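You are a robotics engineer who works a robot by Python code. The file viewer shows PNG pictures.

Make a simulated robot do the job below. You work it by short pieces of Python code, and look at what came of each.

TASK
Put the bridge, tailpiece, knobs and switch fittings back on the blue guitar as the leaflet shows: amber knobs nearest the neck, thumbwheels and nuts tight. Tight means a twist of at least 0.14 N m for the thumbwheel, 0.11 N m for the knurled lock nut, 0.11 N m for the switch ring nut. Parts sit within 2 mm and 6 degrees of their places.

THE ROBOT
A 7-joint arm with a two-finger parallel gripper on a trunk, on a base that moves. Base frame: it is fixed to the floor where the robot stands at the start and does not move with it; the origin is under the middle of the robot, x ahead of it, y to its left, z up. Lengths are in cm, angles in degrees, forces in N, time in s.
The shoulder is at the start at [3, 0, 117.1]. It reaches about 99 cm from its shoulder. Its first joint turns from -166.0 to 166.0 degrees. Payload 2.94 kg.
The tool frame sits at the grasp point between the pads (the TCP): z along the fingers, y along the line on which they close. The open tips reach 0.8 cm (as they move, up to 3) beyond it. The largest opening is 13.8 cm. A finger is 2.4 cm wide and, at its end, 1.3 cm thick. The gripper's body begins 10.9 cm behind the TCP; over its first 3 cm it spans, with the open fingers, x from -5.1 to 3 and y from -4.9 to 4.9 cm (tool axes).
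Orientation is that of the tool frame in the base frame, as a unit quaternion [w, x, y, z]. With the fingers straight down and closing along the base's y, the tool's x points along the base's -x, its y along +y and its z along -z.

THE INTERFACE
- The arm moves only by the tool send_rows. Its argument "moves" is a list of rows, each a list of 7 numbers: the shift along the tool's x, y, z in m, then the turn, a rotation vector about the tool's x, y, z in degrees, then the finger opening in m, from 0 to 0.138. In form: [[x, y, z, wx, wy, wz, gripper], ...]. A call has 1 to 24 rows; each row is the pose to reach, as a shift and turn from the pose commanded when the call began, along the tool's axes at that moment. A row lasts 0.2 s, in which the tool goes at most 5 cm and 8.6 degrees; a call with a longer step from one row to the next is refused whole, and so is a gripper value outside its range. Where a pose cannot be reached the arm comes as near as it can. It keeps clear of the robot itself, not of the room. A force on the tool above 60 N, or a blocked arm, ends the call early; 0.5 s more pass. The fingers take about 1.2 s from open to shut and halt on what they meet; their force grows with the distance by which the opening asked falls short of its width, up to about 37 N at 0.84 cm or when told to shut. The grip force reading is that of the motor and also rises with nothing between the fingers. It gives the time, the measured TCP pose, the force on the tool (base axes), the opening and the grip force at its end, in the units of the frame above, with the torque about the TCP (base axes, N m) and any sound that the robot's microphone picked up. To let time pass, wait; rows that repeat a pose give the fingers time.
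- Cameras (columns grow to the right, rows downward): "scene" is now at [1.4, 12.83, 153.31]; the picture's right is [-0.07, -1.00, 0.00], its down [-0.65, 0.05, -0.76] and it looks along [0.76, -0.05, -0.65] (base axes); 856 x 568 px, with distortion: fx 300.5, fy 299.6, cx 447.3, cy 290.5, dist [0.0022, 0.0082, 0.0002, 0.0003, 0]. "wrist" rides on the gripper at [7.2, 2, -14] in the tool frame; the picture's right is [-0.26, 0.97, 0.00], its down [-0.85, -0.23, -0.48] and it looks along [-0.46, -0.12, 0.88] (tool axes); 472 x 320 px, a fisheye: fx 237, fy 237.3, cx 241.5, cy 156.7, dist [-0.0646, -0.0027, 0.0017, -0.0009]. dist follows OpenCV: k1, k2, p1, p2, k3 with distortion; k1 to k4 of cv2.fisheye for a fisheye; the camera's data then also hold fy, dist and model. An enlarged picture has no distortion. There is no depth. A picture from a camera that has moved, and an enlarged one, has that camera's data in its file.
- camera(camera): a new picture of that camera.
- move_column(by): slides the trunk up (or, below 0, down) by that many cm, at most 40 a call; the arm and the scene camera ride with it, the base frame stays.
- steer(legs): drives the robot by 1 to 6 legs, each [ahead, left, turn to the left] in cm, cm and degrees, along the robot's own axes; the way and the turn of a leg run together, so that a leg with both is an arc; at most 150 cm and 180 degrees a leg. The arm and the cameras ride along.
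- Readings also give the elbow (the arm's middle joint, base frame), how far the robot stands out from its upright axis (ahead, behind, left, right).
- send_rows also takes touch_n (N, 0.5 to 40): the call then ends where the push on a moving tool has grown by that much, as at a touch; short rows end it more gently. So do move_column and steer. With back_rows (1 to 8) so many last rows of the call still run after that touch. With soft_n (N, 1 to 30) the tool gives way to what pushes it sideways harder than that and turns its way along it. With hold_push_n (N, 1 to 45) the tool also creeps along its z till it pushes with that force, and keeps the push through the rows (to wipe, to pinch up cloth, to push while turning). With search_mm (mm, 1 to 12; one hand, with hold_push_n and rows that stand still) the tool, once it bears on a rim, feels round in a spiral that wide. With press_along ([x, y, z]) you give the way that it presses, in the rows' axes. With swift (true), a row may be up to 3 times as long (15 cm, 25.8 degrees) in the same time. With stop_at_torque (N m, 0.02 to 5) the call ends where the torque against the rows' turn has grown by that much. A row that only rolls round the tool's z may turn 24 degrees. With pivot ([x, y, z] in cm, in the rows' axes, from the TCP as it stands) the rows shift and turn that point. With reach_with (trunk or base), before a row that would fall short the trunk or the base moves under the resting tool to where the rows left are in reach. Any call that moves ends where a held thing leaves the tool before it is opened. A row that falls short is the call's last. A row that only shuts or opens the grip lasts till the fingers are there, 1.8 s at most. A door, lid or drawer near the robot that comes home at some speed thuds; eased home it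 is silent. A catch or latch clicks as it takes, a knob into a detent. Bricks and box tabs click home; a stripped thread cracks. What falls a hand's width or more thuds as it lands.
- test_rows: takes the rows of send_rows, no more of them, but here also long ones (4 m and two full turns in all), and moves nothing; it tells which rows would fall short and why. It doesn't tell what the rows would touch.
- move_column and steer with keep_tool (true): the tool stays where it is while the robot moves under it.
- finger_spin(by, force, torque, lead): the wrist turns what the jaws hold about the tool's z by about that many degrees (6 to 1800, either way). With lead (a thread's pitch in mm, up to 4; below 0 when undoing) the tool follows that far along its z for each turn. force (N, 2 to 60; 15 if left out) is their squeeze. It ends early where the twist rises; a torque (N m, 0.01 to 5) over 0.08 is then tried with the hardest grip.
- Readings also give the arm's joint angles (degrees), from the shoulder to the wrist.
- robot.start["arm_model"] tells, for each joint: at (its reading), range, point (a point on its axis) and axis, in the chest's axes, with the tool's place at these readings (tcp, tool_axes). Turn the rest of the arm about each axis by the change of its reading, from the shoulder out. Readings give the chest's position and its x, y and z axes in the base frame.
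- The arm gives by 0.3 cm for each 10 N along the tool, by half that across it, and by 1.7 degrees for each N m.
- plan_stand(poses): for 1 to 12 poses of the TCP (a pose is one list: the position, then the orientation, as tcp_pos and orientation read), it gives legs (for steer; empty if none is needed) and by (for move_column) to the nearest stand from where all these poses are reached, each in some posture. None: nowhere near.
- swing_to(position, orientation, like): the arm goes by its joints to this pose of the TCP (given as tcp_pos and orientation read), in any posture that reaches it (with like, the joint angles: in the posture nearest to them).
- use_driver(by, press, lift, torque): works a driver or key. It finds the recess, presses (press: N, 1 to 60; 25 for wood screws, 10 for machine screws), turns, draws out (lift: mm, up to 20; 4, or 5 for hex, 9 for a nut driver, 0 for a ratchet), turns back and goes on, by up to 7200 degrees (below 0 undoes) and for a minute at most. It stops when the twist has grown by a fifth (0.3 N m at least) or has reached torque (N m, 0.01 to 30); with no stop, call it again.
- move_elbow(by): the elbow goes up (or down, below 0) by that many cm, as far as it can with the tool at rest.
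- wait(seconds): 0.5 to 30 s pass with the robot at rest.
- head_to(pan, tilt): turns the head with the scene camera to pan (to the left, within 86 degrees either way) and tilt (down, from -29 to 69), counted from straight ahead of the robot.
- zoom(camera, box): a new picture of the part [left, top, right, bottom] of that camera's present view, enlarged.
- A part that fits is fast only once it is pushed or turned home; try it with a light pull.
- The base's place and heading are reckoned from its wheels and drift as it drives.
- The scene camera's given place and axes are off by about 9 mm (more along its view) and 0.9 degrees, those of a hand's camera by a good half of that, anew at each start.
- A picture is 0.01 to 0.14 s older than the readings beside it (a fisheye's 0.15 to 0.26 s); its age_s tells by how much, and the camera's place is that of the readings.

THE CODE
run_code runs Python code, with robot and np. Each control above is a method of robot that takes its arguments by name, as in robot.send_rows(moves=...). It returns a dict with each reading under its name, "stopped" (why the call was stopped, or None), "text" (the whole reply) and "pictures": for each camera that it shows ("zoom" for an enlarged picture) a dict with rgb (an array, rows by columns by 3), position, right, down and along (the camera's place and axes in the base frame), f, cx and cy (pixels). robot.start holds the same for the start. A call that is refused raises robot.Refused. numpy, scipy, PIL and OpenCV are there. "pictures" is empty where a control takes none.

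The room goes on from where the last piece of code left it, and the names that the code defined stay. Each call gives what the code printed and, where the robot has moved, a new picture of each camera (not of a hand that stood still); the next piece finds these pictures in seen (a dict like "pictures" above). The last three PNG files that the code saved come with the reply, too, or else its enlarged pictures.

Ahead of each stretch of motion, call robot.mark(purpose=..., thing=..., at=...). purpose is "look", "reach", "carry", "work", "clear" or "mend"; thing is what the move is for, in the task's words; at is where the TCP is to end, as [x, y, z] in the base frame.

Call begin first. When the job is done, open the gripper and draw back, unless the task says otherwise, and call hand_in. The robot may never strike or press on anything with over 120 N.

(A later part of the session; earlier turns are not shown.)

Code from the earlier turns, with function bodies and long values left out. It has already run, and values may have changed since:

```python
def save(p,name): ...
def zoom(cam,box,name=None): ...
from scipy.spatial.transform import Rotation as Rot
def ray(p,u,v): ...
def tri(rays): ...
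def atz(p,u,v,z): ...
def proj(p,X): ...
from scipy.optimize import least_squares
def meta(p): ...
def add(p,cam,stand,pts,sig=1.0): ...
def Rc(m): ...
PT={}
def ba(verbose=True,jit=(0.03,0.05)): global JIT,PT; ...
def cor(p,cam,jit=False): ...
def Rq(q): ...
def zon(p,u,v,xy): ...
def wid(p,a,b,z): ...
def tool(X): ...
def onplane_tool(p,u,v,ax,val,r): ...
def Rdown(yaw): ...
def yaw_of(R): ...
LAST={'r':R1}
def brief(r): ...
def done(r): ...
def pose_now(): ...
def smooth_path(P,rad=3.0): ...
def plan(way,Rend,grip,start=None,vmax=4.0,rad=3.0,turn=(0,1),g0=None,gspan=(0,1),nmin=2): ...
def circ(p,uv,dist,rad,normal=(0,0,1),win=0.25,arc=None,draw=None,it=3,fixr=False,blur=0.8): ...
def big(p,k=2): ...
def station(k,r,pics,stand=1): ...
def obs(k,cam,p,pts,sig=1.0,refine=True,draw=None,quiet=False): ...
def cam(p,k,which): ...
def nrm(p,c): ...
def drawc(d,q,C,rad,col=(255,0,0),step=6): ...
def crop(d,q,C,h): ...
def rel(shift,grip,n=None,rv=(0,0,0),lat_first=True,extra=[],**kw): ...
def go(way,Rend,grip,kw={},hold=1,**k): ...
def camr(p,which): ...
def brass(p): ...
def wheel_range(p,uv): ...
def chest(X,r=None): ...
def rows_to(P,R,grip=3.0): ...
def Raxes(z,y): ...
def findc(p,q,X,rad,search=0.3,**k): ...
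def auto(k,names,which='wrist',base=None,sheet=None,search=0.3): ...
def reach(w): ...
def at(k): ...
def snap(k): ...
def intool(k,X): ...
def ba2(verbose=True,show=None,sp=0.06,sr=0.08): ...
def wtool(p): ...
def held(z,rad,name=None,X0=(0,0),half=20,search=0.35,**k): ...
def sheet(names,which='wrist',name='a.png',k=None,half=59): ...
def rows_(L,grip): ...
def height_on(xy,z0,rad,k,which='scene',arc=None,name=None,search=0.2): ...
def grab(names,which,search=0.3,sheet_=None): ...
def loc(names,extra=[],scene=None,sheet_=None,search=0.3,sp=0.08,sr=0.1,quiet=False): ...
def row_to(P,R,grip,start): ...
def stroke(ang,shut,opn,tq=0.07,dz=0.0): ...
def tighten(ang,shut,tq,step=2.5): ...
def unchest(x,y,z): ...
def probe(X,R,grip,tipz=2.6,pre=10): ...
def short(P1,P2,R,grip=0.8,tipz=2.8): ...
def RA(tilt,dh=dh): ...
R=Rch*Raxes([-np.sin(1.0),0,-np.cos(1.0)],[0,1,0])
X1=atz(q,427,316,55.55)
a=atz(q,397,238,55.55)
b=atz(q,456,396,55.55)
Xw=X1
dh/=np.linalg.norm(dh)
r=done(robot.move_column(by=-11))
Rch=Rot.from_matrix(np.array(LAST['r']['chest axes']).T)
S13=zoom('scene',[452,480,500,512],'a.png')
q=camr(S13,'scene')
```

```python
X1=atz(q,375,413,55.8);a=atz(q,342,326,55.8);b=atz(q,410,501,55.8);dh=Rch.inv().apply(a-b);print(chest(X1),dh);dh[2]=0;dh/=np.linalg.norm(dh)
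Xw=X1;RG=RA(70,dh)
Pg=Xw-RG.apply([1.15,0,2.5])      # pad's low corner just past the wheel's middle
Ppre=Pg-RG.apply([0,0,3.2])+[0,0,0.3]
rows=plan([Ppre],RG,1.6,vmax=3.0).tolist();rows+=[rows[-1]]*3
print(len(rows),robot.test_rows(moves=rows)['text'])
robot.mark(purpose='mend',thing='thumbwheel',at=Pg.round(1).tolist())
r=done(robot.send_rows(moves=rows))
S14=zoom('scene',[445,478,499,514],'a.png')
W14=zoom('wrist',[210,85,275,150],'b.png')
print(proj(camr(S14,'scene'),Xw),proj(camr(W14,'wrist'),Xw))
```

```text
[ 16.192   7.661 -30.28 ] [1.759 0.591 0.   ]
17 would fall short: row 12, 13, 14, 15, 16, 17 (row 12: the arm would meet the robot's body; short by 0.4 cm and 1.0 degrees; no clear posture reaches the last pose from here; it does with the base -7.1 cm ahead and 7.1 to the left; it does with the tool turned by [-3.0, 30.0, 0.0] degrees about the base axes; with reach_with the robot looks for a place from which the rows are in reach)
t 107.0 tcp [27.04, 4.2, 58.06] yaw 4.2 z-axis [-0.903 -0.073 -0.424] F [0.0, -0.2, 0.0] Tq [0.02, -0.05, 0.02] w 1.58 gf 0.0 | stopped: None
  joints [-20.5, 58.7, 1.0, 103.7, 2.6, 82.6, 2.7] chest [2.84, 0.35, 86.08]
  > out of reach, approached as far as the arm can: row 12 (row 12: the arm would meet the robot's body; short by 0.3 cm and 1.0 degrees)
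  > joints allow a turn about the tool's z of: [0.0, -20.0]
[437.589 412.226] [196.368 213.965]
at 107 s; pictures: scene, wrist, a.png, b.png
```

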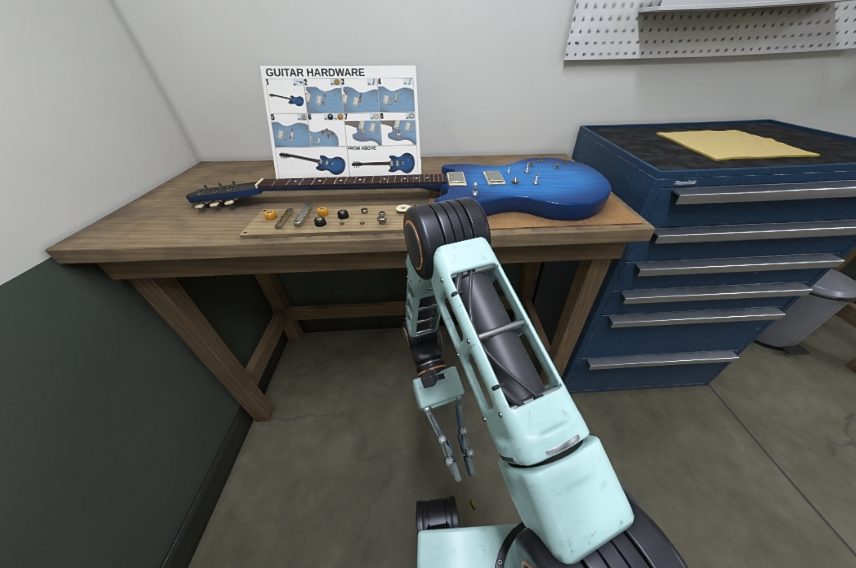

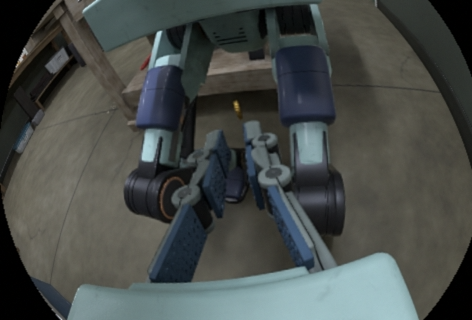

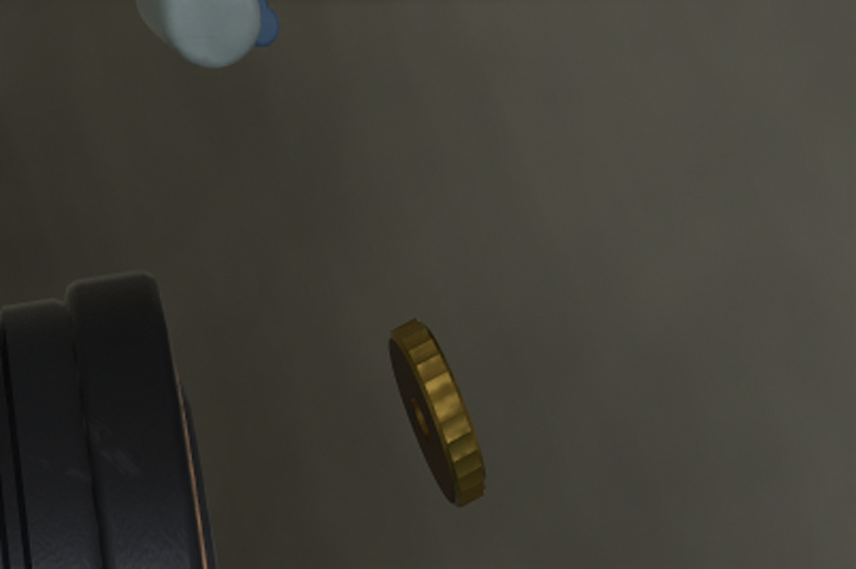

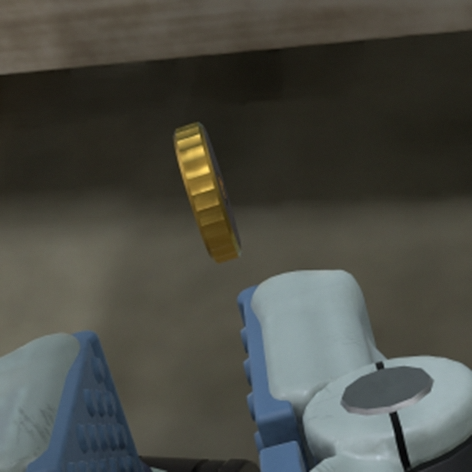

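```python
loc([]);qs=cam(S14,'now','scene');qw=cam(W14,'now','wrist')
X,e=tri([ray(qs,437.5,413),ray(qw,207.5,193)]);print(X,e,chest(X),intool('now',X))
Xw=X;st=at('now');RG=RA(65,dh)
for dx in (1.0,1.1,1.2,1.3):
    Pg=Xw-RG.apply([-dx,0,2.45])
    print(dx,Pg,robot.test_rows(moves=[row_to(Pg-RG.apply([0,0,2.5]),RG,1.6,st),row_to(Pg,RG,1.6,st)])['text'][:120])
print('wheel axis in tool',st[1].inv().apply(RG.apply([0,1,0])))
```

```text
loc [27.099  4.329 58.056] d [0. 0. 0. 0. 0. 0.] yaw 4.15 z [-0.903 -0.072 -0.423] res None
[20.29   4.202 56.076] [0.03261338680209559, 0.03261338680209466] [ 16.117   7.719 -30.004] [1.085 0.398 6.998]
1.0 [22.08   4.372 58.017] every row is in reach
1.1 [22.038  4.368 58.108] every row is in reach
1.2 [21.996  4.364 58.199] every row is in reach
1.3 [21.953  4.36  58.289] every row is in reach
wheel axis in tool [0.024 1.    0.013]
at 107 s; pictures: scene, wrist
```

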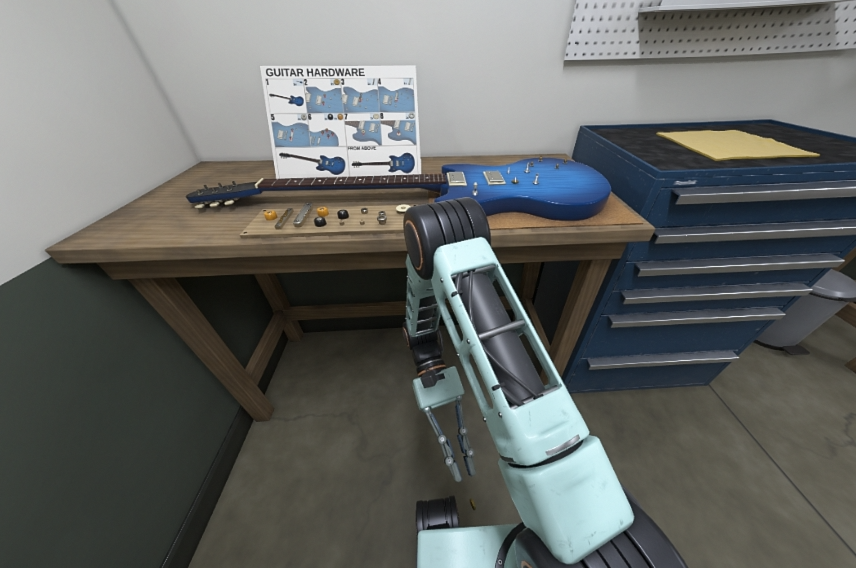

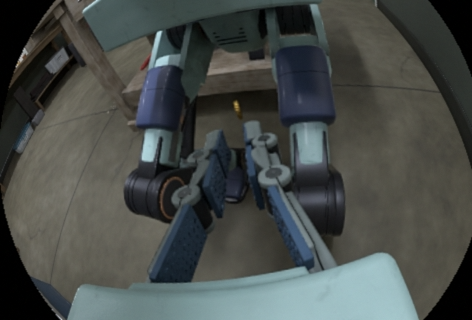

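```python
def safe(rows,**kw):
    t=robot.test_rows(moves=rows)['text']
    if not t.startswith('every row'): raise RuntimeError(t)
    return done(robot.send_rows(moves=rows,**kw))
Pg=Xw-RG.apply([-1.1,0,2.45])
rows=plan([Pg-RG.apply([0,0,2.2]),Pg],RG,1.6,start=st,rad=1.0).tolist();rows+=[rows[-1]]*2
r=safe(rows)
loc([])
S14=zoom('scene',[445,478,499,514],'a.png')
W14=zoom('wrist',[205,115,270,180],'b.png')
print(proj(cam(S14,'now','scene'),Xw),proj(cam(W14,'now','wrist'),Xw),intool('now',Xw))
```

```text
t 108.5 tcp [21.9, 4.24, 58.09] yaw 5.4 z-axis [-0.903 -0.083 -0.422] F [-0.9, -1.0, -0.2] Tq [0.0, -0.01, -0.01] w 1.58 gf 0.1 | stopped: None
  joints [-20.8, 55.9, 1.9, 113.9, 2.7, 75.2, 2.0] chest [2.84, 0.35, 86.08]
  > mean force: [0.15, -0.35, -0.38]
  > joints allow a turn about the tool's z of: [0.0, 0.0]

loc [21.92   4.221 58.083] d [0. 0. 0. 0. 0. 0.] yaw 5.25 z [-0.903 -0.082 -0.422] res None
[434.89  414.008] [269.505 293.962] [-1.135  0.126  2.32 ]
at 109 s; pictures: scene, wrist, a.png, b.png
```

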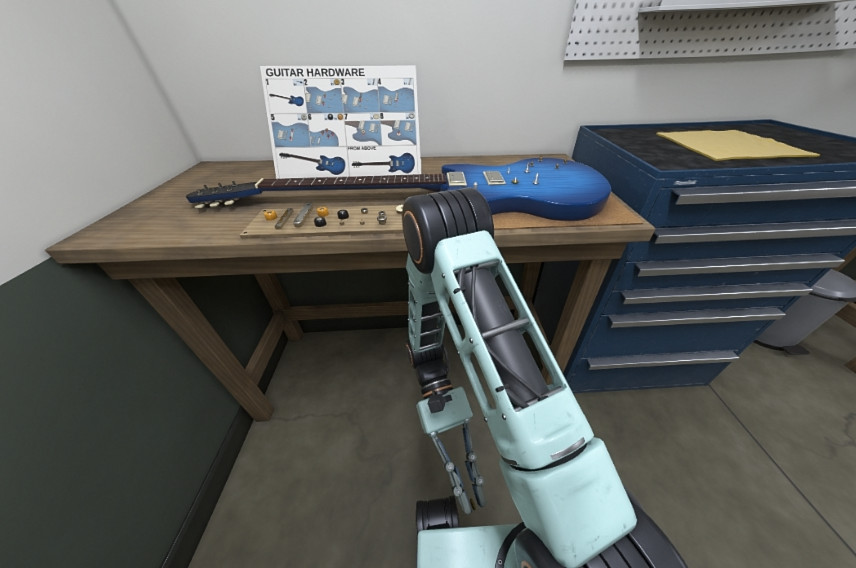

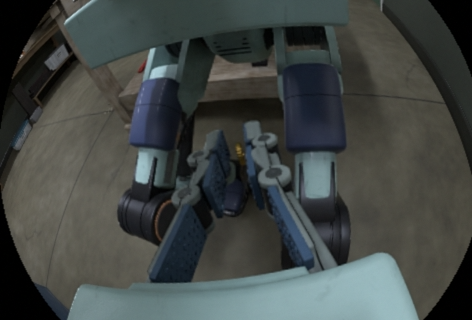

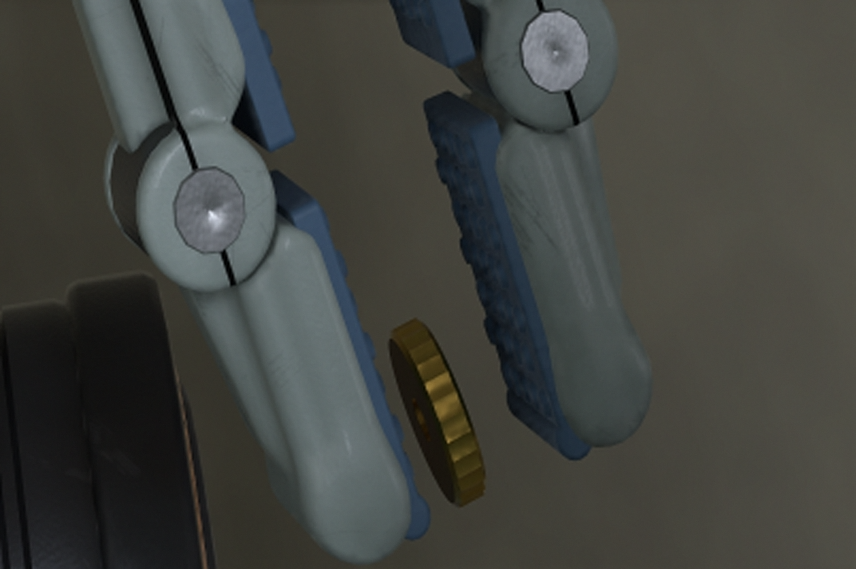

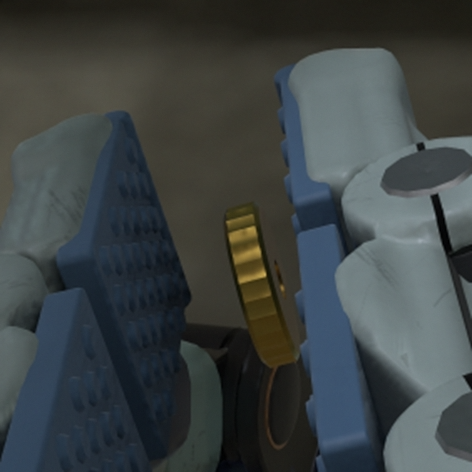

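```python
r=safe([[0,0.0005,0,0,0,0,0.001]]*4)
S14=zoom('scene',[445,478,499,514],'a.png')
W14=zoom('wrist',[205,115,270,180],'b.png')
```

```text
t 109.9 tcp [22.04, 4.34, 58.22] yaw 5.5 z-axis [-0.903 -0.086 -0.422] F [-0.6, -1.4, -0.4] Tq [-0.02, -0.01, 0.01] w 0.39 gf 34.6 | stopped: None
  joints [-21.0, 55.9, 2.0, 113.8, 2.6, 75.2, 2.1] chest [2.84, 0.35, 86.08]
  > mean force: [-0.25, 0.02, 0.23]
  > joints allow a turn about the tool's z of: [10.0, -10.0]
at 110 s; pictures: scene, wrist, a.png, b.png
```

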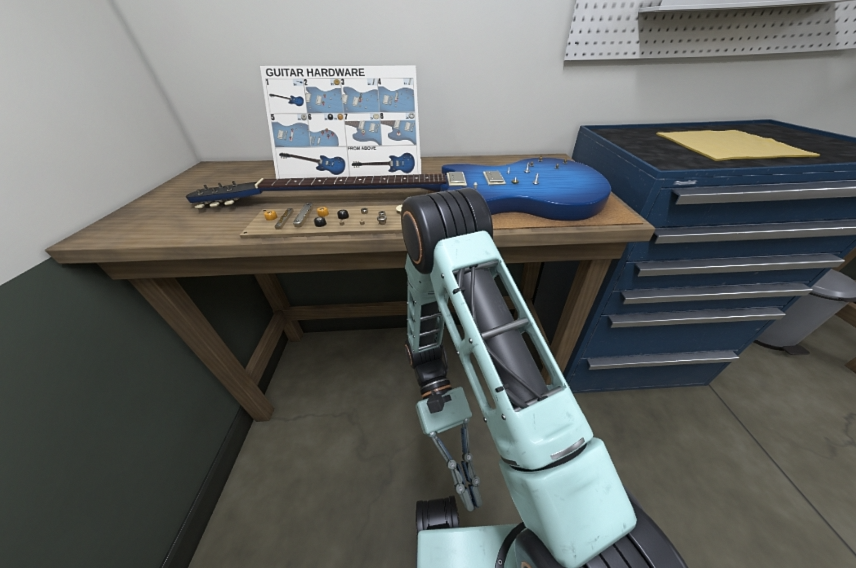

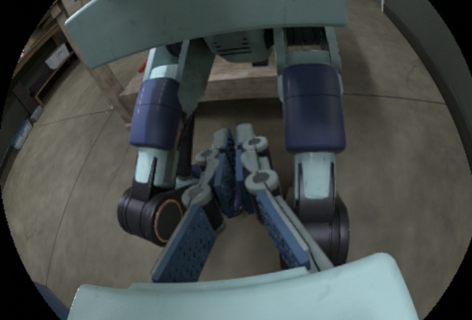

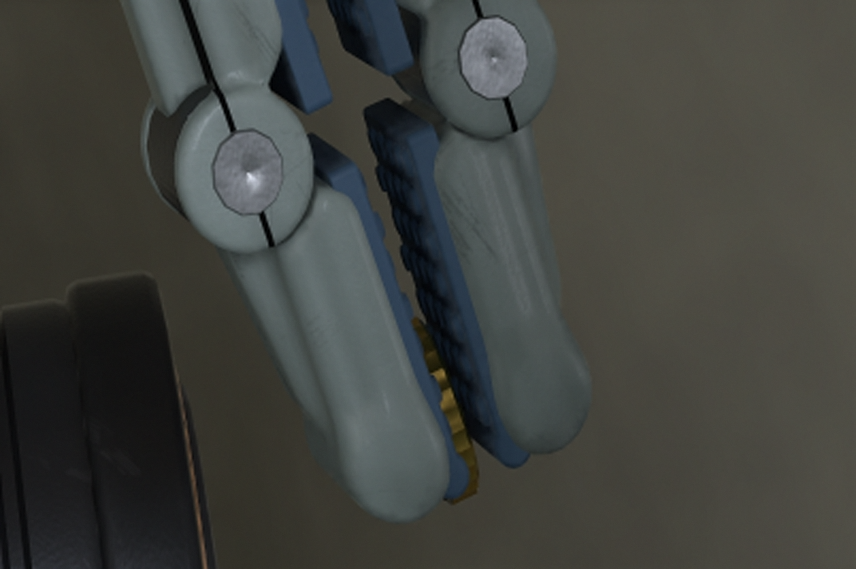

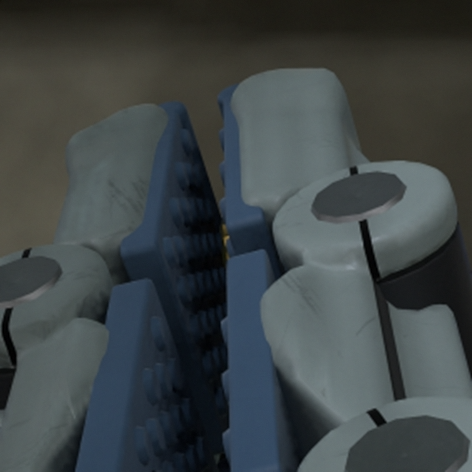

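```python
p0,R0=pose_now();tg=unchest(35,5,73)
robot.mark(purpose='mend',thing='thumbwheel',at=[63.5,-17.5,92.0])
rows=plan([p0+Rch.apply([1.5,0.5,3.0]),tg],Rdown(-12.7),0.1,vmax=3.0,turn=(0.1,1)).tolist()
r=safe(rows)
if not r['stopped']: r=done(robot.move_column(by=31))
if not r['stopped']: r=done(robot.steer(legs=[[32,0,0]]))
print(r['robot x, y, heading'])
S15=zoom('scene',[430,350,580,450],'a.png')
```

```text
t 113.0 tcp [38.15, -2.71, 72.91] yaw -12.9 z-axis [-0.002 -0.004 -1.   ] F [-0.7, -0.1, 0.0] Tq [0.04, 0.0, 0.01] w 0.39 gf 35.1 | stopped: None
  joints [-15.0, 2.3, -6.0, 131.6, -0.1, 46.2, 8.8] chest [2.84, 0.35, 86.08]
  > joints allow a turn about the tool's z of: [160.0, -180.0]
t 117.3 tcp [37.96, -2.74, 103.9] yaw -12.9 z-axis [-0.004 -0.004 -1.   ] F [-0.3, -0.7, -0.2] Tq [0.0, 0.0, 0.03] w 0.39 gf 35.2 | stopped: None
  joints [-12.8, 2.3, -3.9, 131.8, -0.3, 46.1, 8.8] chest [2.74, 0.45, 117.01]
t 119.6 tcp [69.5, -10.3, 103.89] yaw -13.1 z-axis [-0.    -0.004 -1.   ] F [-1.5, 0.0, 0.7] Tq [-0.02, -0.04, 0.02] w 0.39 gf 34.6 | stopped: None
  joints [-12.8, 2.3, -3.9, 131.7, -0.2, 46.1, 8.8] chest [34.27, -7.06, 117.05]
[34.15, -7.08, -13.6]
at 120 s; pictures: scene, wrist, a.png
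```

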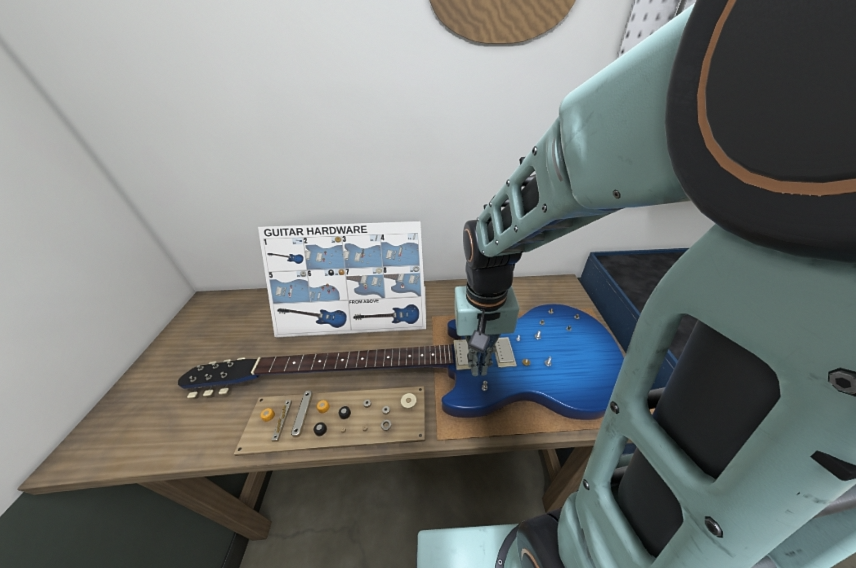

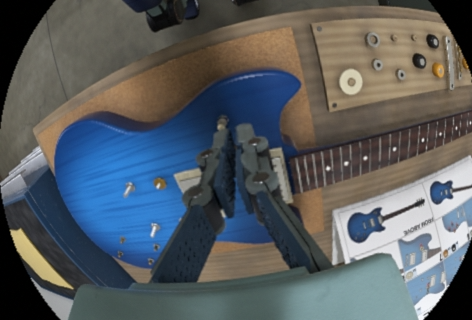

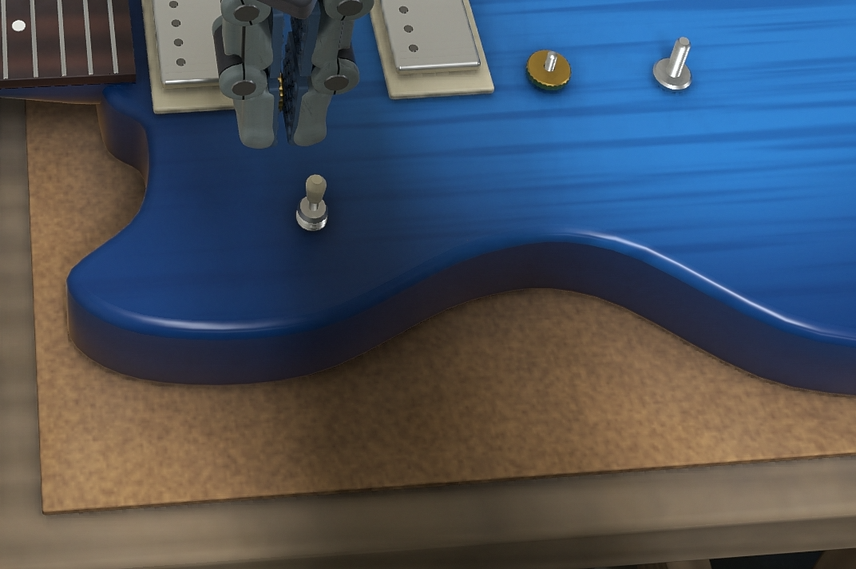

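```python
PT0={k:v.copy() for k,v in PT.items()}
ow=grab(['ring','lock1','lock2','plate','black1','black2','amber1','scrFR','scrNR'],'wrist',search=0.9,sheet_='b.png')
os_=grab(['ring','lock1','plate','amber2','black2','scrNR','scrFL','scrFR','tail_f'],'scene',search=0.9)
cw=camr(robot.camera(camera='wrist')['pictures']['wrist'],'wrist');cs=camr(robot.camera(camera='scene')['pictures']['scene'],'scene')
os_+=[(-1,'scene',(S15['f'],S15['cx'],S15['cy']),'tn_top',684,40.5,1.0),(-1,'scene',(S15['f'],S15['cx'],S15['cy']),'sw_top',316,179.5,1.0)]
def tf(X,x): return Rot.from_rotvec([0,0,x[3]],degrees=True).apply(X-[75,0,0])+[75,0,0]+x[:3]
def rpj(ob,c,x,j):
    q=(Rot.from_rotvec(j[3:],degrees=True)*Rot.from_matrix(Rc(c))).inv().apply(tf(np.array([PT0[o[3]] for o in ob]),x)-c['position']-j[:3])
    return ((np.array([o[2][0] for o in ob])[:,None]*q[:,:2]/q[:,2:]-np.array([[o[4]-o[2][1],o[5]-o[2][2]] for o in ob]))/np.array([o[6] for o in ob])[:,None]).ravel()
s=least_squares(lambda x:np.r_[rpj(ow,cw,x,x[4:10]),rpj(os_,cs,x,x[10:16]),x[4:]/0.1,x[2]/0.01],np.zeros(16),loss='soft_l1')
print(s.x,np.abs(s.fun).max())
for k in PT: PT[k]=tf(PT0[k],s.x)
loc(['ring','plate','black2','scrFR'],scene=['ring','amber2','scrNR','scrFL','poleB1','poleB6'])
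U=PT['bf_fl']-PT['bn_fl'];U[2]=0;U/=np.linalg.norm(U);V=np.array([-U[1],U[0],0]);YAW=np.degrees(np.arctan2(U[1],U[0]));print('YAW',YAW)
q=cam(S15,'now','scene');O=PT['bn_fl']
for uv in [(535,288),(450,308),(350,362),(230,385),(620,310),(700,350),(830,393),(43,513),(535,478),(535,520)]:
    X=atz(q,*uv,88.3);print(uv,X,(X-O)@U,(X-O)@V)
print('switch',(PT['sw_top']-O)@U,(PT['sw_top']-O)@V)
W15=zoom('wrist',[275,10,335,60],'a.png')
```

```text
ring(0.636,0.07) lock1(0.335,0.07) lock2(0.335,0.06) plate(0.634,0.07) black1(0.551,0.14) black2(0.560,0.07) amber1(0.553,0.07) scrFR(0.361,0.15) scrNR(0.343,0.37)
ring(0.633,0.09) lock1(0.334,0.09) plate(0.632,0.09) amber2(0.548,0.15) black2(0.546,0.18) scrNR(0.359,0.19) scrFL(0.357,0.13) scrFR(0.359,0.17) tail_f(0.344,0.25)
[-0.056 -0.629  0.    -0.472  0.06  -0.018 -0.063 -0.05  -0.009  0.039 -0.06   0.018  0.024  0.033  0.028 -0.043] 0.9176137578372732
ring(0.635,0.07) plate(0.634,0.08) black2(0.553,0.12) scrFR(0.360,0.08)
ring(0.634,0.09) amber2(0.549,0.16) scrNR(0.359,0.18) scrFL(0.357,0.16) poleB1(0.197,0.18) poleB6(0.196,0.17)
loc [ 69.48  -10.424 103.853] d [ 0.019 -0.094 -0.061 -0.05   0.015 -0.05 ] yaw -13.28 z [-0.002 -0.006 -1.   ] res 0.3661025559753057
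YAW -12.608240936800241
(535, 288) [ 66.719 -21.374  88.3  ] -6.940370586026065 1.6034901665551806
(450, 308) [ 66.92  -17.711  88.3  ] -7.543714497643496 5.222295666125677
(350, 362) [ 65.993 -12.997  88.3  ] -9.47786459217169 9.619973067393115
(230, 385) [66.47  -8.194 88.3  ] -10.060175949151379 14.411763465848692
(620, 310) [ 64.89  -24.185  88.3  ] -8.111806138150142 -1.538633691125633
(700, 350) [ 62.501 -26.346  88.3  ] -9.971948453451407 -4.16961752277413
(830, 393) [ 59.543 -30.203  88.3  ] -12.016390080619157 -8.57884907684674
(43, 513) [63.913 -0.013 88.3  ] -14.3411490843058 21.836596797892906
(535, 478) [ 59.893 -17.817  88.3  ] -14.378724286873299 3.584580598095675
(535, 520) [ 58.534 -17.109  88.3  ] -15.859608890152908 3.978991301829581
switch -5.7928152889207265 10.880433005670655
at 120 s; pictures: b.png, a.png
```

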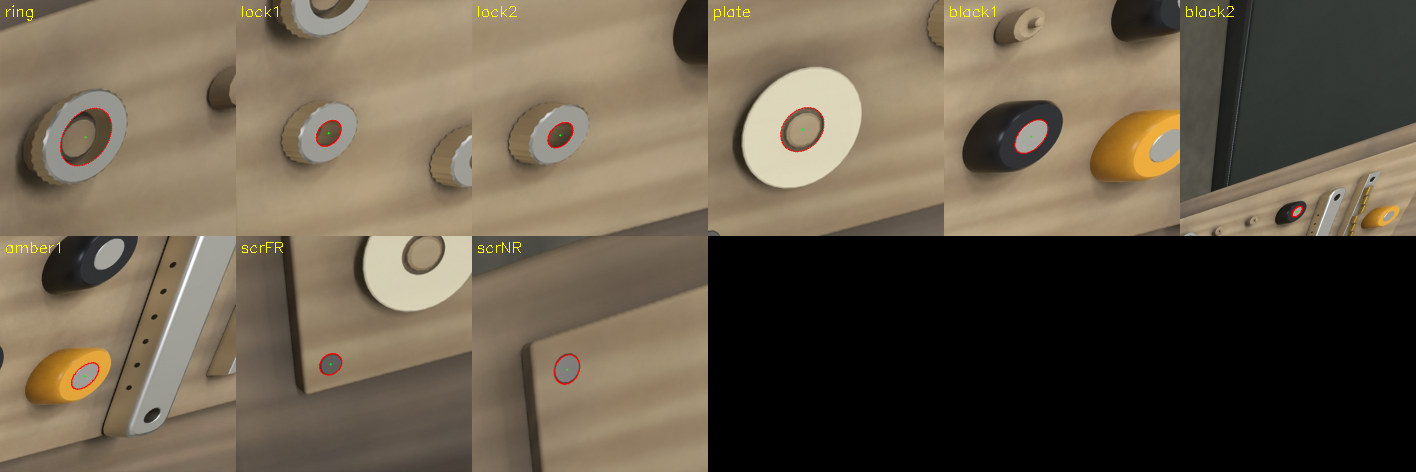

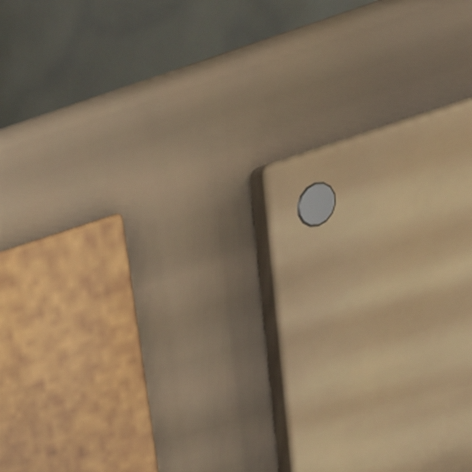

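```python
X,e=tri([ray(cam(W15,'now','wrist'),121,214.5),ray(q,43,512)]);print('mat',X,e);ZM=X[2]
assert 87.9<ZM<88.7
st=at('now');al=np.radians(30)
RL=Raxes(-V*np.sin(al)-np.array([0,0,np.cos(al)]),V)
tip=O+U*(-11.45)+V*1.6;tip[2]=ZM+1.1
Pl=tip-RL.apply([0,0,2.75])
robot.mark(purpose='mend',thing='thumbwheel',at=Pl.round(1).tolist())
rows=plan([Pl+[0,0,9],Pl+[0,0,0.5]],RL,0.1,start=st,turn=(0,0.7),rad=4).tolist();rows+=[rows[-1]]*2
r=safe(rows)
loc(['ring','plate','scrFR','scrNR','poleN1','poleN6','poleB1','poleB6'],scene=['ring','amber2','scrNR','scrFL'],sheet_='b.png')
print(Pl,at('now')[0]-Pl)
S16=zoom('scene',[485,380,565,435],'a.png')
```

```text
mat [63.991 -0.024 88.209] [0.009049916920836785, 0.009049916920819549]
t 121.8 tcp [62.67, -19.04, 92.1] yaw -12.4 z-axis [-0.11  -0.486 -0.867] F [0.9, -0.6, 0.1] Tq [0.01, 0.0, -0.01] w 0.39 gf 35.0 | stopped: None
  joints [-22.5, 22.7, -5.3, 144.0, -52.5, 34.3, 65.7] chest [34.26, -7.11, 117.02]
  > mean force: [0.31, 0.3, -0.29]
  > joints allow a turn about the tool's z of: [220.0, -250.0]
NO:poleN1(0.193,1.09) NO:poleB1(0.195,1.07) NO:poleB6(0.205,0.86)
ring(0.633,0.09) amber2(0.549,0.16) scrNR(0.360,0.10) scrFL(0.357,0.15)
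loc [ 62.663 -19.015  92.168] d [0. 0. 0. 0. 0. 0.] yaw -12.59 z [-0.109 -0.487 -0.867] res None
[ 62.618 -19.051  91.691] [0.045 0.036 0.477]
at 122 s; pictures: scene, wrist, b.png, a.png
```

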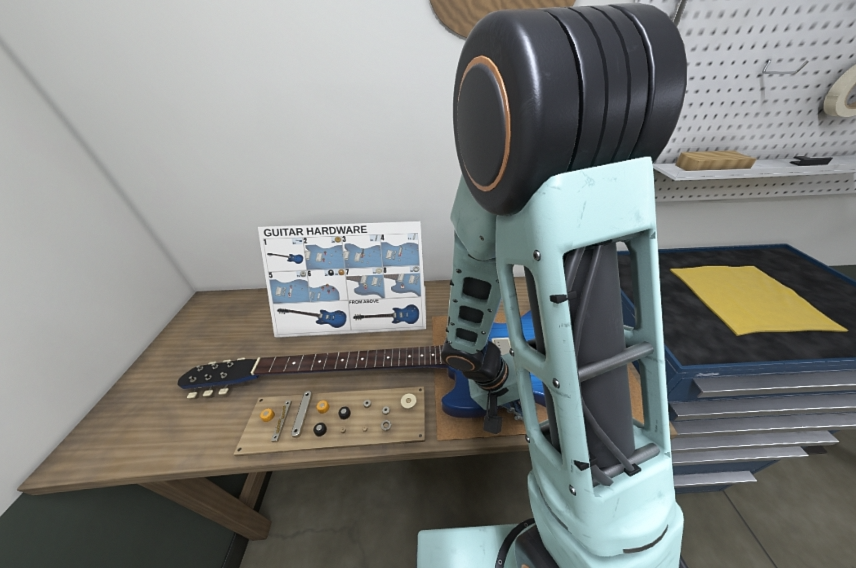

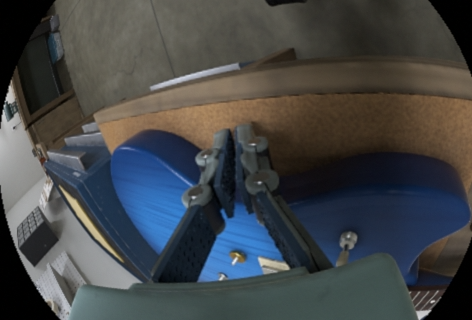

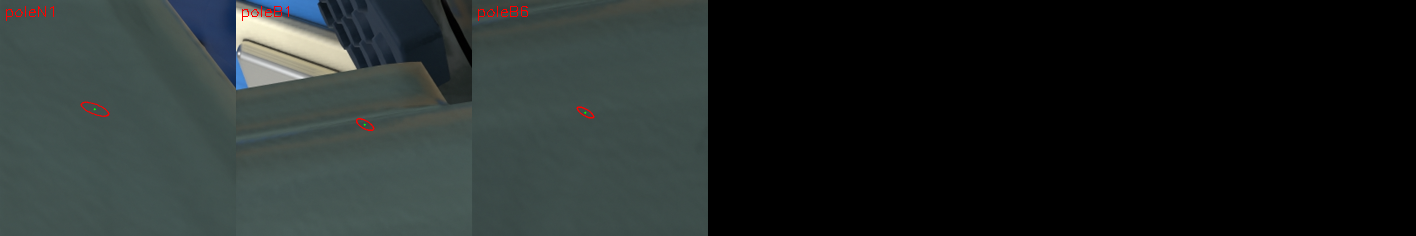

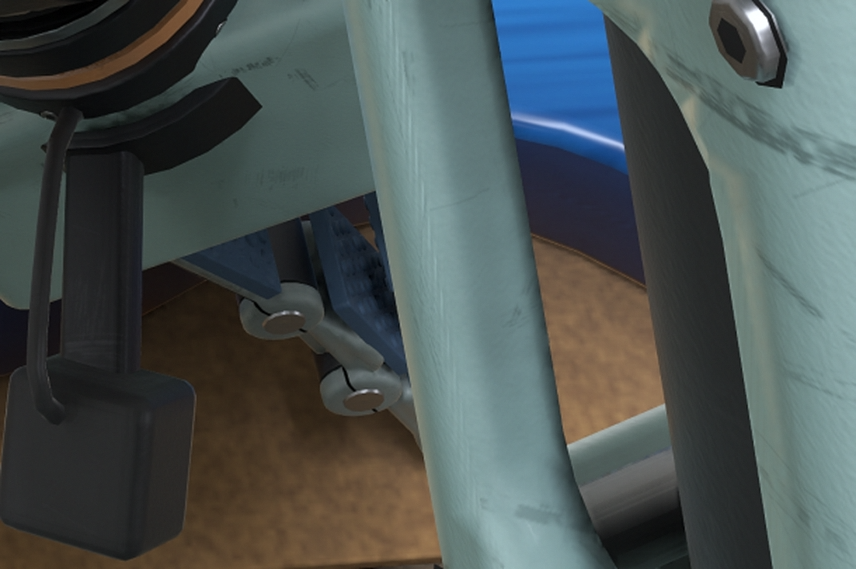

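```python
st=at('now')
rows=[row_to(st[0]-[0,0,z],st[1],0.1,st) for z in (0.2,0.4,0.5)]+[row_to(st[0]-[0,0,0.5],st[1],1.3,st)]*2
r=safe(rows,touch_n=3)
st=(st[0]-[0,0,0.5],st[1]) if not r['stopped'] else pose_now()
hov=O+U*(-10.3)+V*2.0;hov[2]=ZM+2.9+2.5
rows=plan([st[0]+[0,0,2.2],hov],Rdown(YAW),2.8,start=st,turn=(0.3,1),g0=1.3,gspan=(0.3,0.7),rad=1.0,nmin=7).tolist();rows+=[rows[-1]]*3
r=safe(rows)
W17=zoom('wrist',[195,90,285,180],'a.png')
```

```text
t 123.2 tcp [62.69, -19.12, 91.71] yaw -12.6 z-axis [-0.108 -0.488 -0.866] F [0.4, -0.1, 0.2] Tq [-0.02, 0.01, -0.03] w 1.29 gf 0.0 | stopped: None
  joints [-22.8, 23.7, -5.7, 144.0, -53.3, 33.6, 66.9] chest [34.26, -7.11, 117.02]
  > mean force: [0.27, -0.05, 0.22]
  > joints allow a turn about the tool's z of: [220.0, -250.0]
t 126.3 tcp [63.46, -20.23, 93.7] yaw -12.5 z-axis [-0.002 -0.002 -1.   ] F [-0.3, -1.0, -0.5] Tq [0.01, 0.01, 0.0] w 2.76 gf 0.1 | stopped: None
  joints [20.1, 13.1, 8.7, 142.7, -5.4, 24.4, -7.6] chest [34.26, -7.11, 117.02]
  > mean force: [-0.07, -0.08, -0.01]
  > joints allow a turn about the tool's z of: [250.0, -220.0]
at 126 s; pictures: scene, wrist, a.png
```

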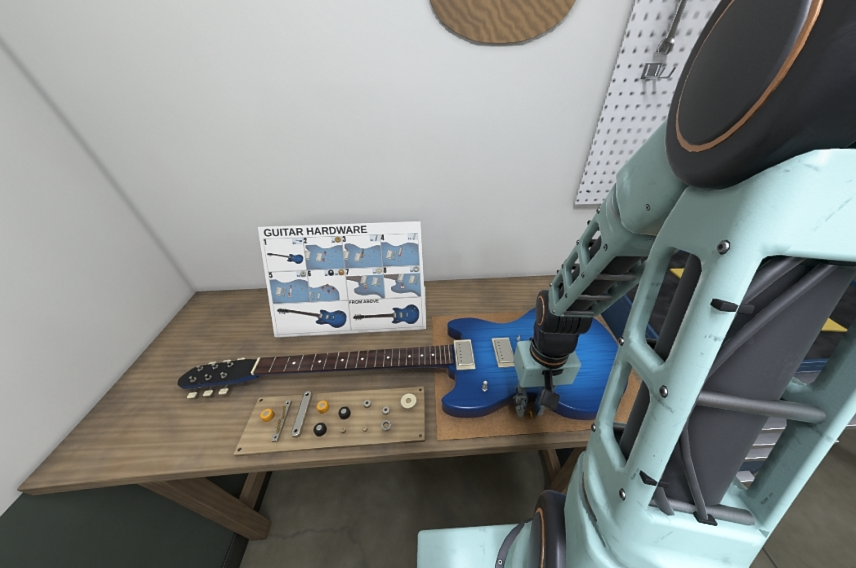

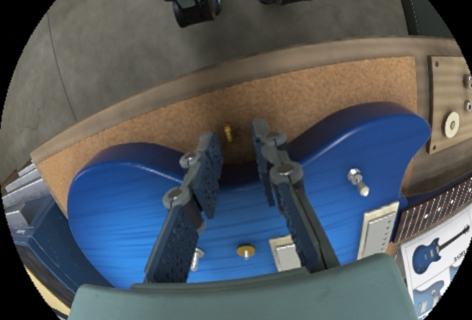

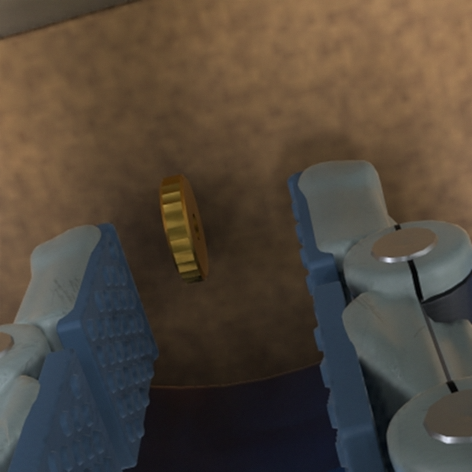

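```python
loc(['plate','poleN1','poleN6','poleB1','scrFR','scrNR'],scene=['ring','amber2','scrNR','scrFL','poleN1'])
qw=cam(W17,'now','wrist');C=atz(qw,185,229,ZM+0.87);a=atz(qw,171,179,ZM+0.87);b=atz(qw,196,280,ZM+0.87)
print(C,(C-O)@U,(C-O)@V,intool('now',C),'dir',(b-a)@U,(b-a)@V)
S17=zoom('scene',[505,395,559,431],'a.png');print(proj(cam(S17,'now','scene'),C))
```

```text
plate(0.637,0.05) poleN1(0.203,0.37) poleN6(0.204,0.50) poleB1(0.182,0.58) scrFR(0.364,0.22) scrNR(0.363,0.10)
ring(0.633,0.09) amber2(0.548,0.16) scrNR(0.360,0.10) scrFL(0.357,0.15) poleN1(0.197,0.14)
loc [ 63.438 -20.187  93.718] d [ 0.054  0.044 -0.068 -0.07   0.157  0.065] yaw -12.50 z [-0.005 -0.004 -1.   ] res 6.723333140844535
[ 63.19  -20.789  89.079] -10.51245017486933 1.4038729669655523 [ 0.092 -0.62   4.642] dir 1.8969344519775968 -0.1202663769254478
[393.28 303.75]
at 126 s; pictures: a.png
```

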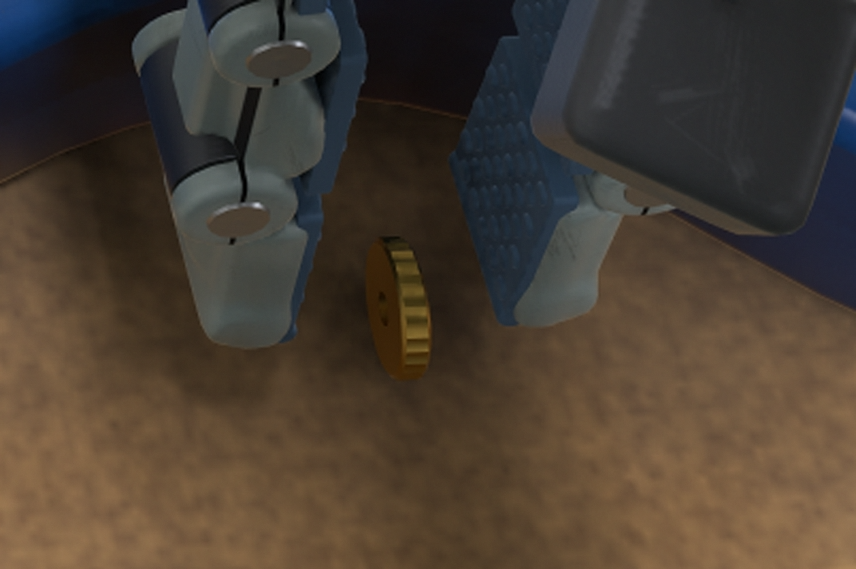

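```python
L=[(0.05,0,0.3),(0.09,0,0.9),(0.09,0.1,1.4),(0.09,0.45,1.45),(0.09,0.8,1.45),(0.09,1.15,1.45),(0.09,1.5,1.45),(0.09,1.8,1.45),(0.09,1.8,1.45),(0.09,1.3,1.4),(0.09,0.7,1.4),(0.09,0.5,1.4)]
r=safe(rows_(L+[L[-1]]*2,2.8),touch_n=4)
W17=zoom('wrist',[195,90,285,180],'a.png');S17=zoom('scene',[500,395,554,431],'b.png')
```

```text
t 129.3 tcp [63.47, -19.86, 92.17] yaw -12.5 z-axis [-0.002 -0.002 -1.   ] F [1.6, -1.1, 0.1] Tq [0.0, -0.02, -0.02] w 2.76 gf 0.0 | stopped: None
  joints [18.4, 15.8, 7.9, 143.2, -6.6, 21.2, -5.6] chest [34.26, -7.11, 117.02]
  > mean force: [-0.27, 0.0, 0.09]
  > joints allow a turn about the tool's z of: [250.0, -220.0]
at 129 s; pictures: scene, wrist, a.png, b.png
```

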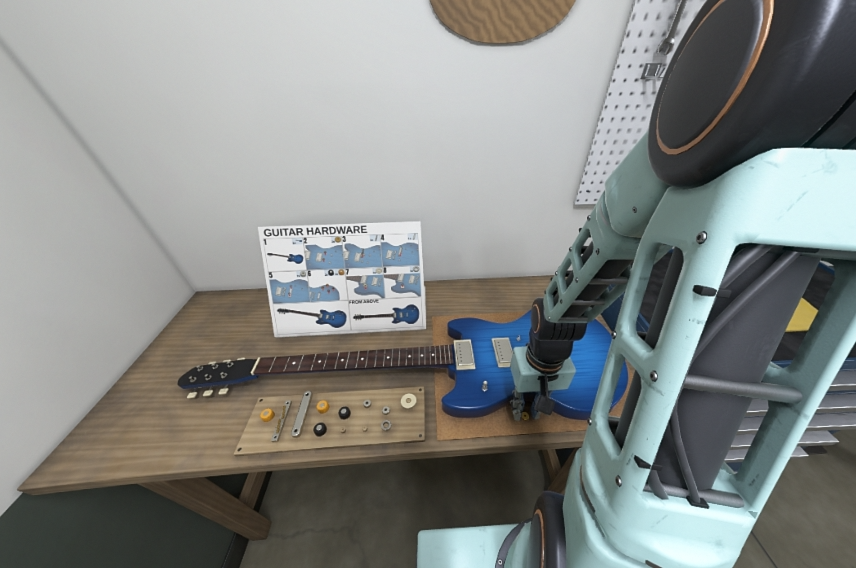

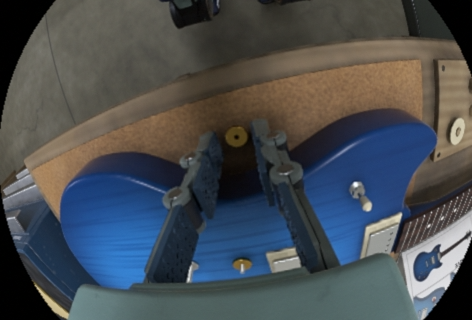

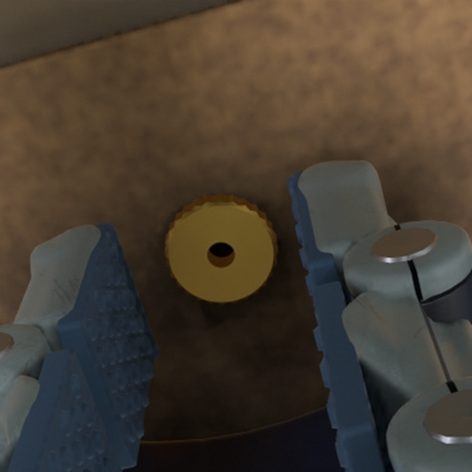

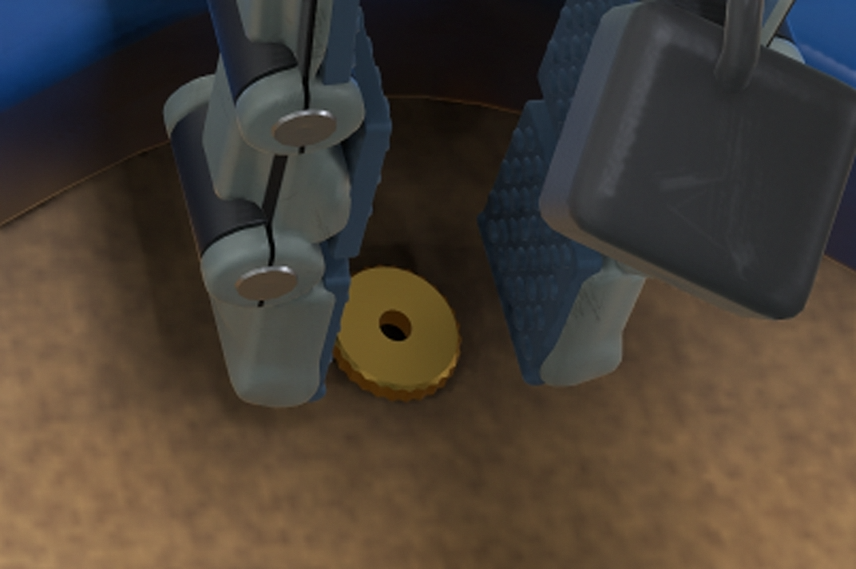

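```python
loc(['plate','scrFR','scrNR'],scene=['ring','amber2','scrNR','scrFL','poleN1'])
X,e=tri([ray(cam(W17,'now','wrist'),221,255),ray(cam(S17,'now','scene'),395.5,325.5)]);c=intool('now',X);print(X,e,c)
dz=c[2]+0.4-2.85
L=[(c[0],c[1],z) for z in (0.2,0.5,dz-0.3,dz-0.2,dz-0.12,dz-0.06,dz,dz+0.05,dz+0.1,dz+0.15)]
r=safe(rows_(L,2.25),touch_n=1.5)
r=safe(rows_([(0,0,0)]*4,1.58))
h=held(2.45,.225,'a.png');S17=zoom('scene',[500,395,554,431],'b.png')
```

```text
plate(0.629,0.05) scrFR(0.359,0.29) scrNR(0.358,0.10)
ring(0.633,0.10) amber2(0.548,0.16) scrNR(0.359,0.18) scrFL(0.357,0.14) poleN1(0.198,0.18)
loc [ 63.382 -19.737  92.165] d [-0.094  0.047  0.012  0.015  0.028  0.032] yaw -12.54 z [-0.003 -0.003 -1.   ] res 0.4314215652774731
[ 63.337 -19.729  88.821] [0.02066841121411796, 0.020668411214137306] [0.039 0.008 3.344]
t 131.6 tcp [63.47, -19.79, 91.36] yaw -12.5 z-axis [-0.002 -0.002 -1.   ] F [-0.4, 0.5, 0.8] Tq [-0.01, 0.01, 0.0] w 2.26 gf 0.1 | stopped: stopped in row 9: the force on the tool changed by as much as was asked; the commanded pose now lies on the row's line, as far along as the tool got
  joints [17.8, 17.4, 7.3, 143.4, -7.3, 19.5, -4.9] chest [34.26, -7.11, 117.01]
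  > joints allow a turn about the tool's z of: [250.0, -230.0]
  > stopped in row 9: the force on the tool changed by as much as was asked; the commanded pose now lies on the row's line, as far along as the tool got
t 133.4 tcp [63.47, -19.79, 91.36] yaw -12.5 z-axis [-0.002 -0.002 -1.   ] F [-1.2, 0.1, -0.4] Tq [-0.01, -0.02, -0.01] w 1.68 gf 3.8 | stopped: None
  joints [17.8, 17.4, 7.3, 143.3, -7.3, 19.5, -4.9] chest [34.26, -7.12, 117.02]
  > mean force: [-0.03, -0.1, 0.22]
  > joints allow a turn about the tool's z of: [250.0, -230.0]
held [-0.068  0.023  2.45 ] r 0.221 e 0.00
at 133 s; pictures: scene, wrist, a.png, b.png
```

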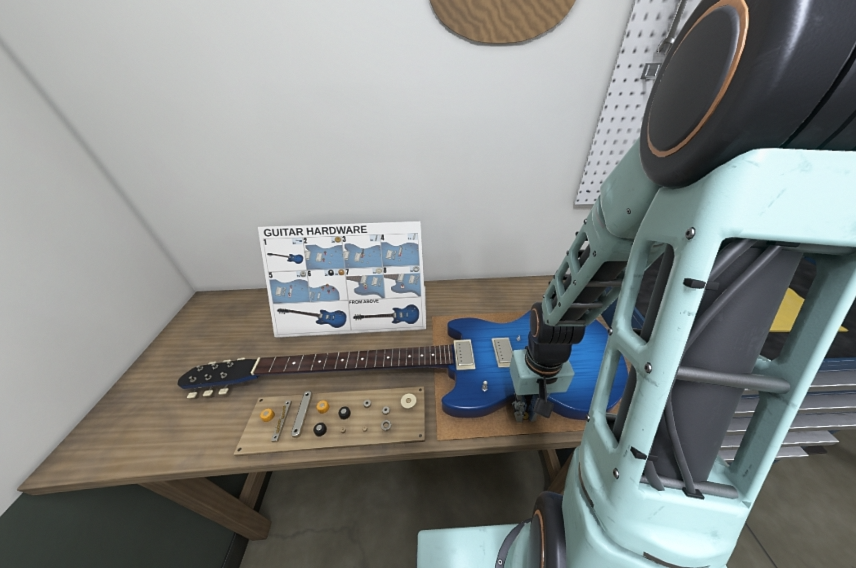

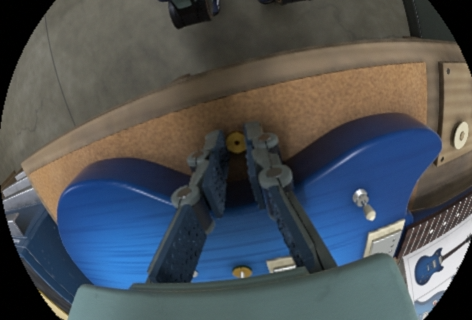

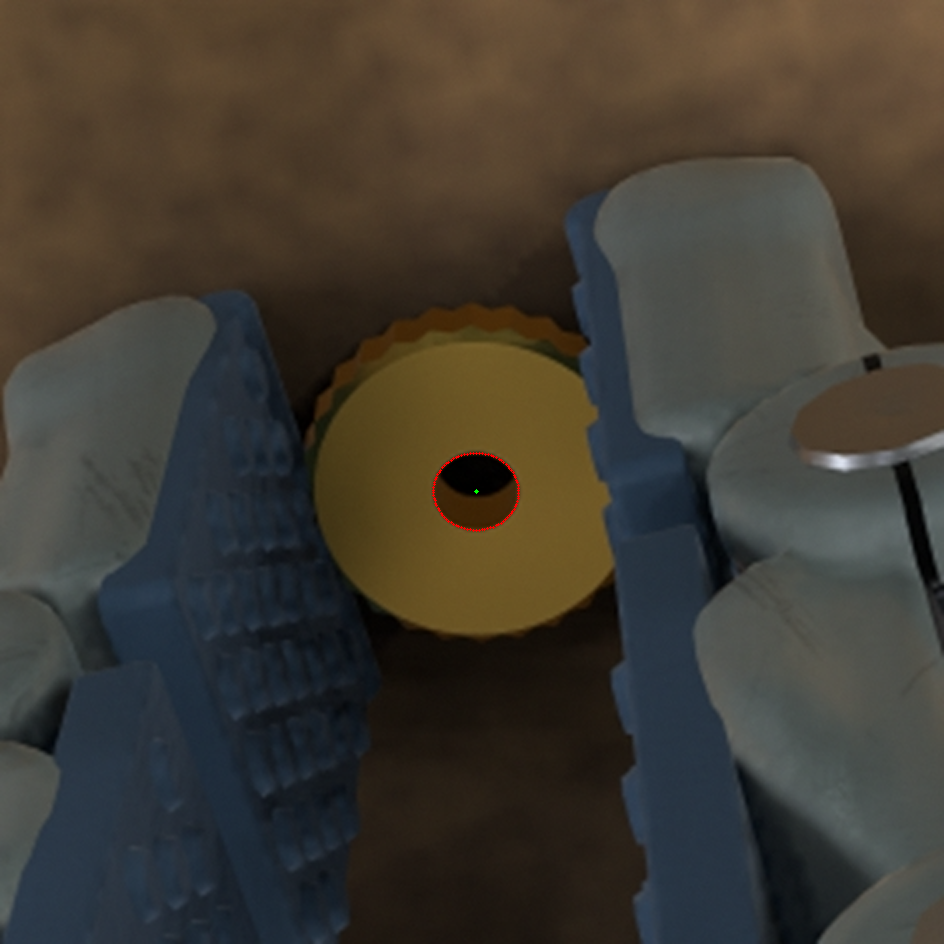

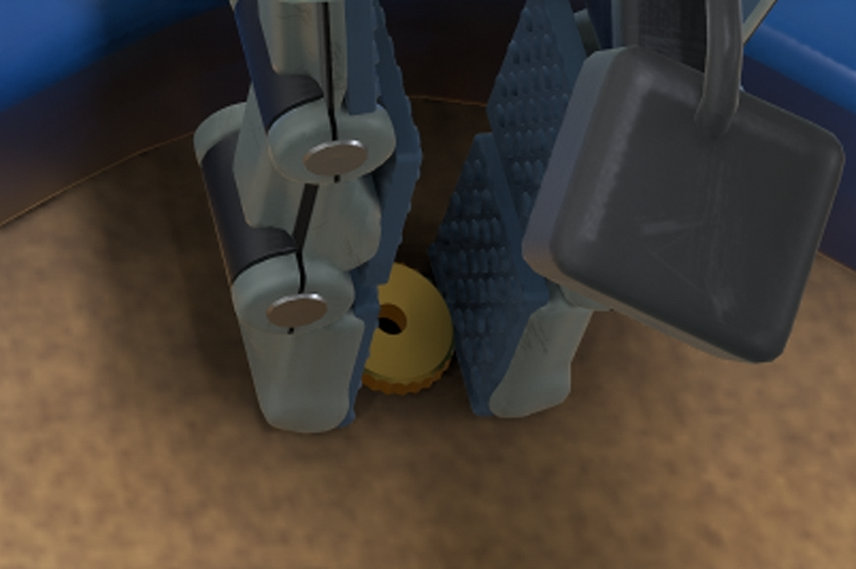

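```python
robot.mark(purpose='carry',thing='thumbwheel',at=(PT['bf_fl']+[0,0,3.2]).round(1).tolist())
r=rel([0,0,-0.5],1.58,n=2,extra=[1.58]*6)
h=held(2.45,.225,'a.png');S17=zoom('scene',[500,395,554,431],'b.png')
```

```text
t 135.1 tcp [63.38, -19.76, 91.82] yaw -12.5 z-axis [-0.002 -0.002 -1.   ] F [-0.5, -0.4, -0.2] Tq [0.03, -0.03, 0.0] w 1.68 gf 3.6 | stopped: None
  joints [18.1, 16.6, 7.6, 143.3, -6.9, 20.4, -5.3] chest [34.26, -7.11, 117.02]
  > mean force: [0.24, 0.21, -0.1]
  > joints allow a turn about the tool's z of: [250.0, -230.0]
held [-0.068  0.023  2.45 ] r 0.221 e 0.01
at 135 s; pictures: scene, wrist, a.png, b.png
```

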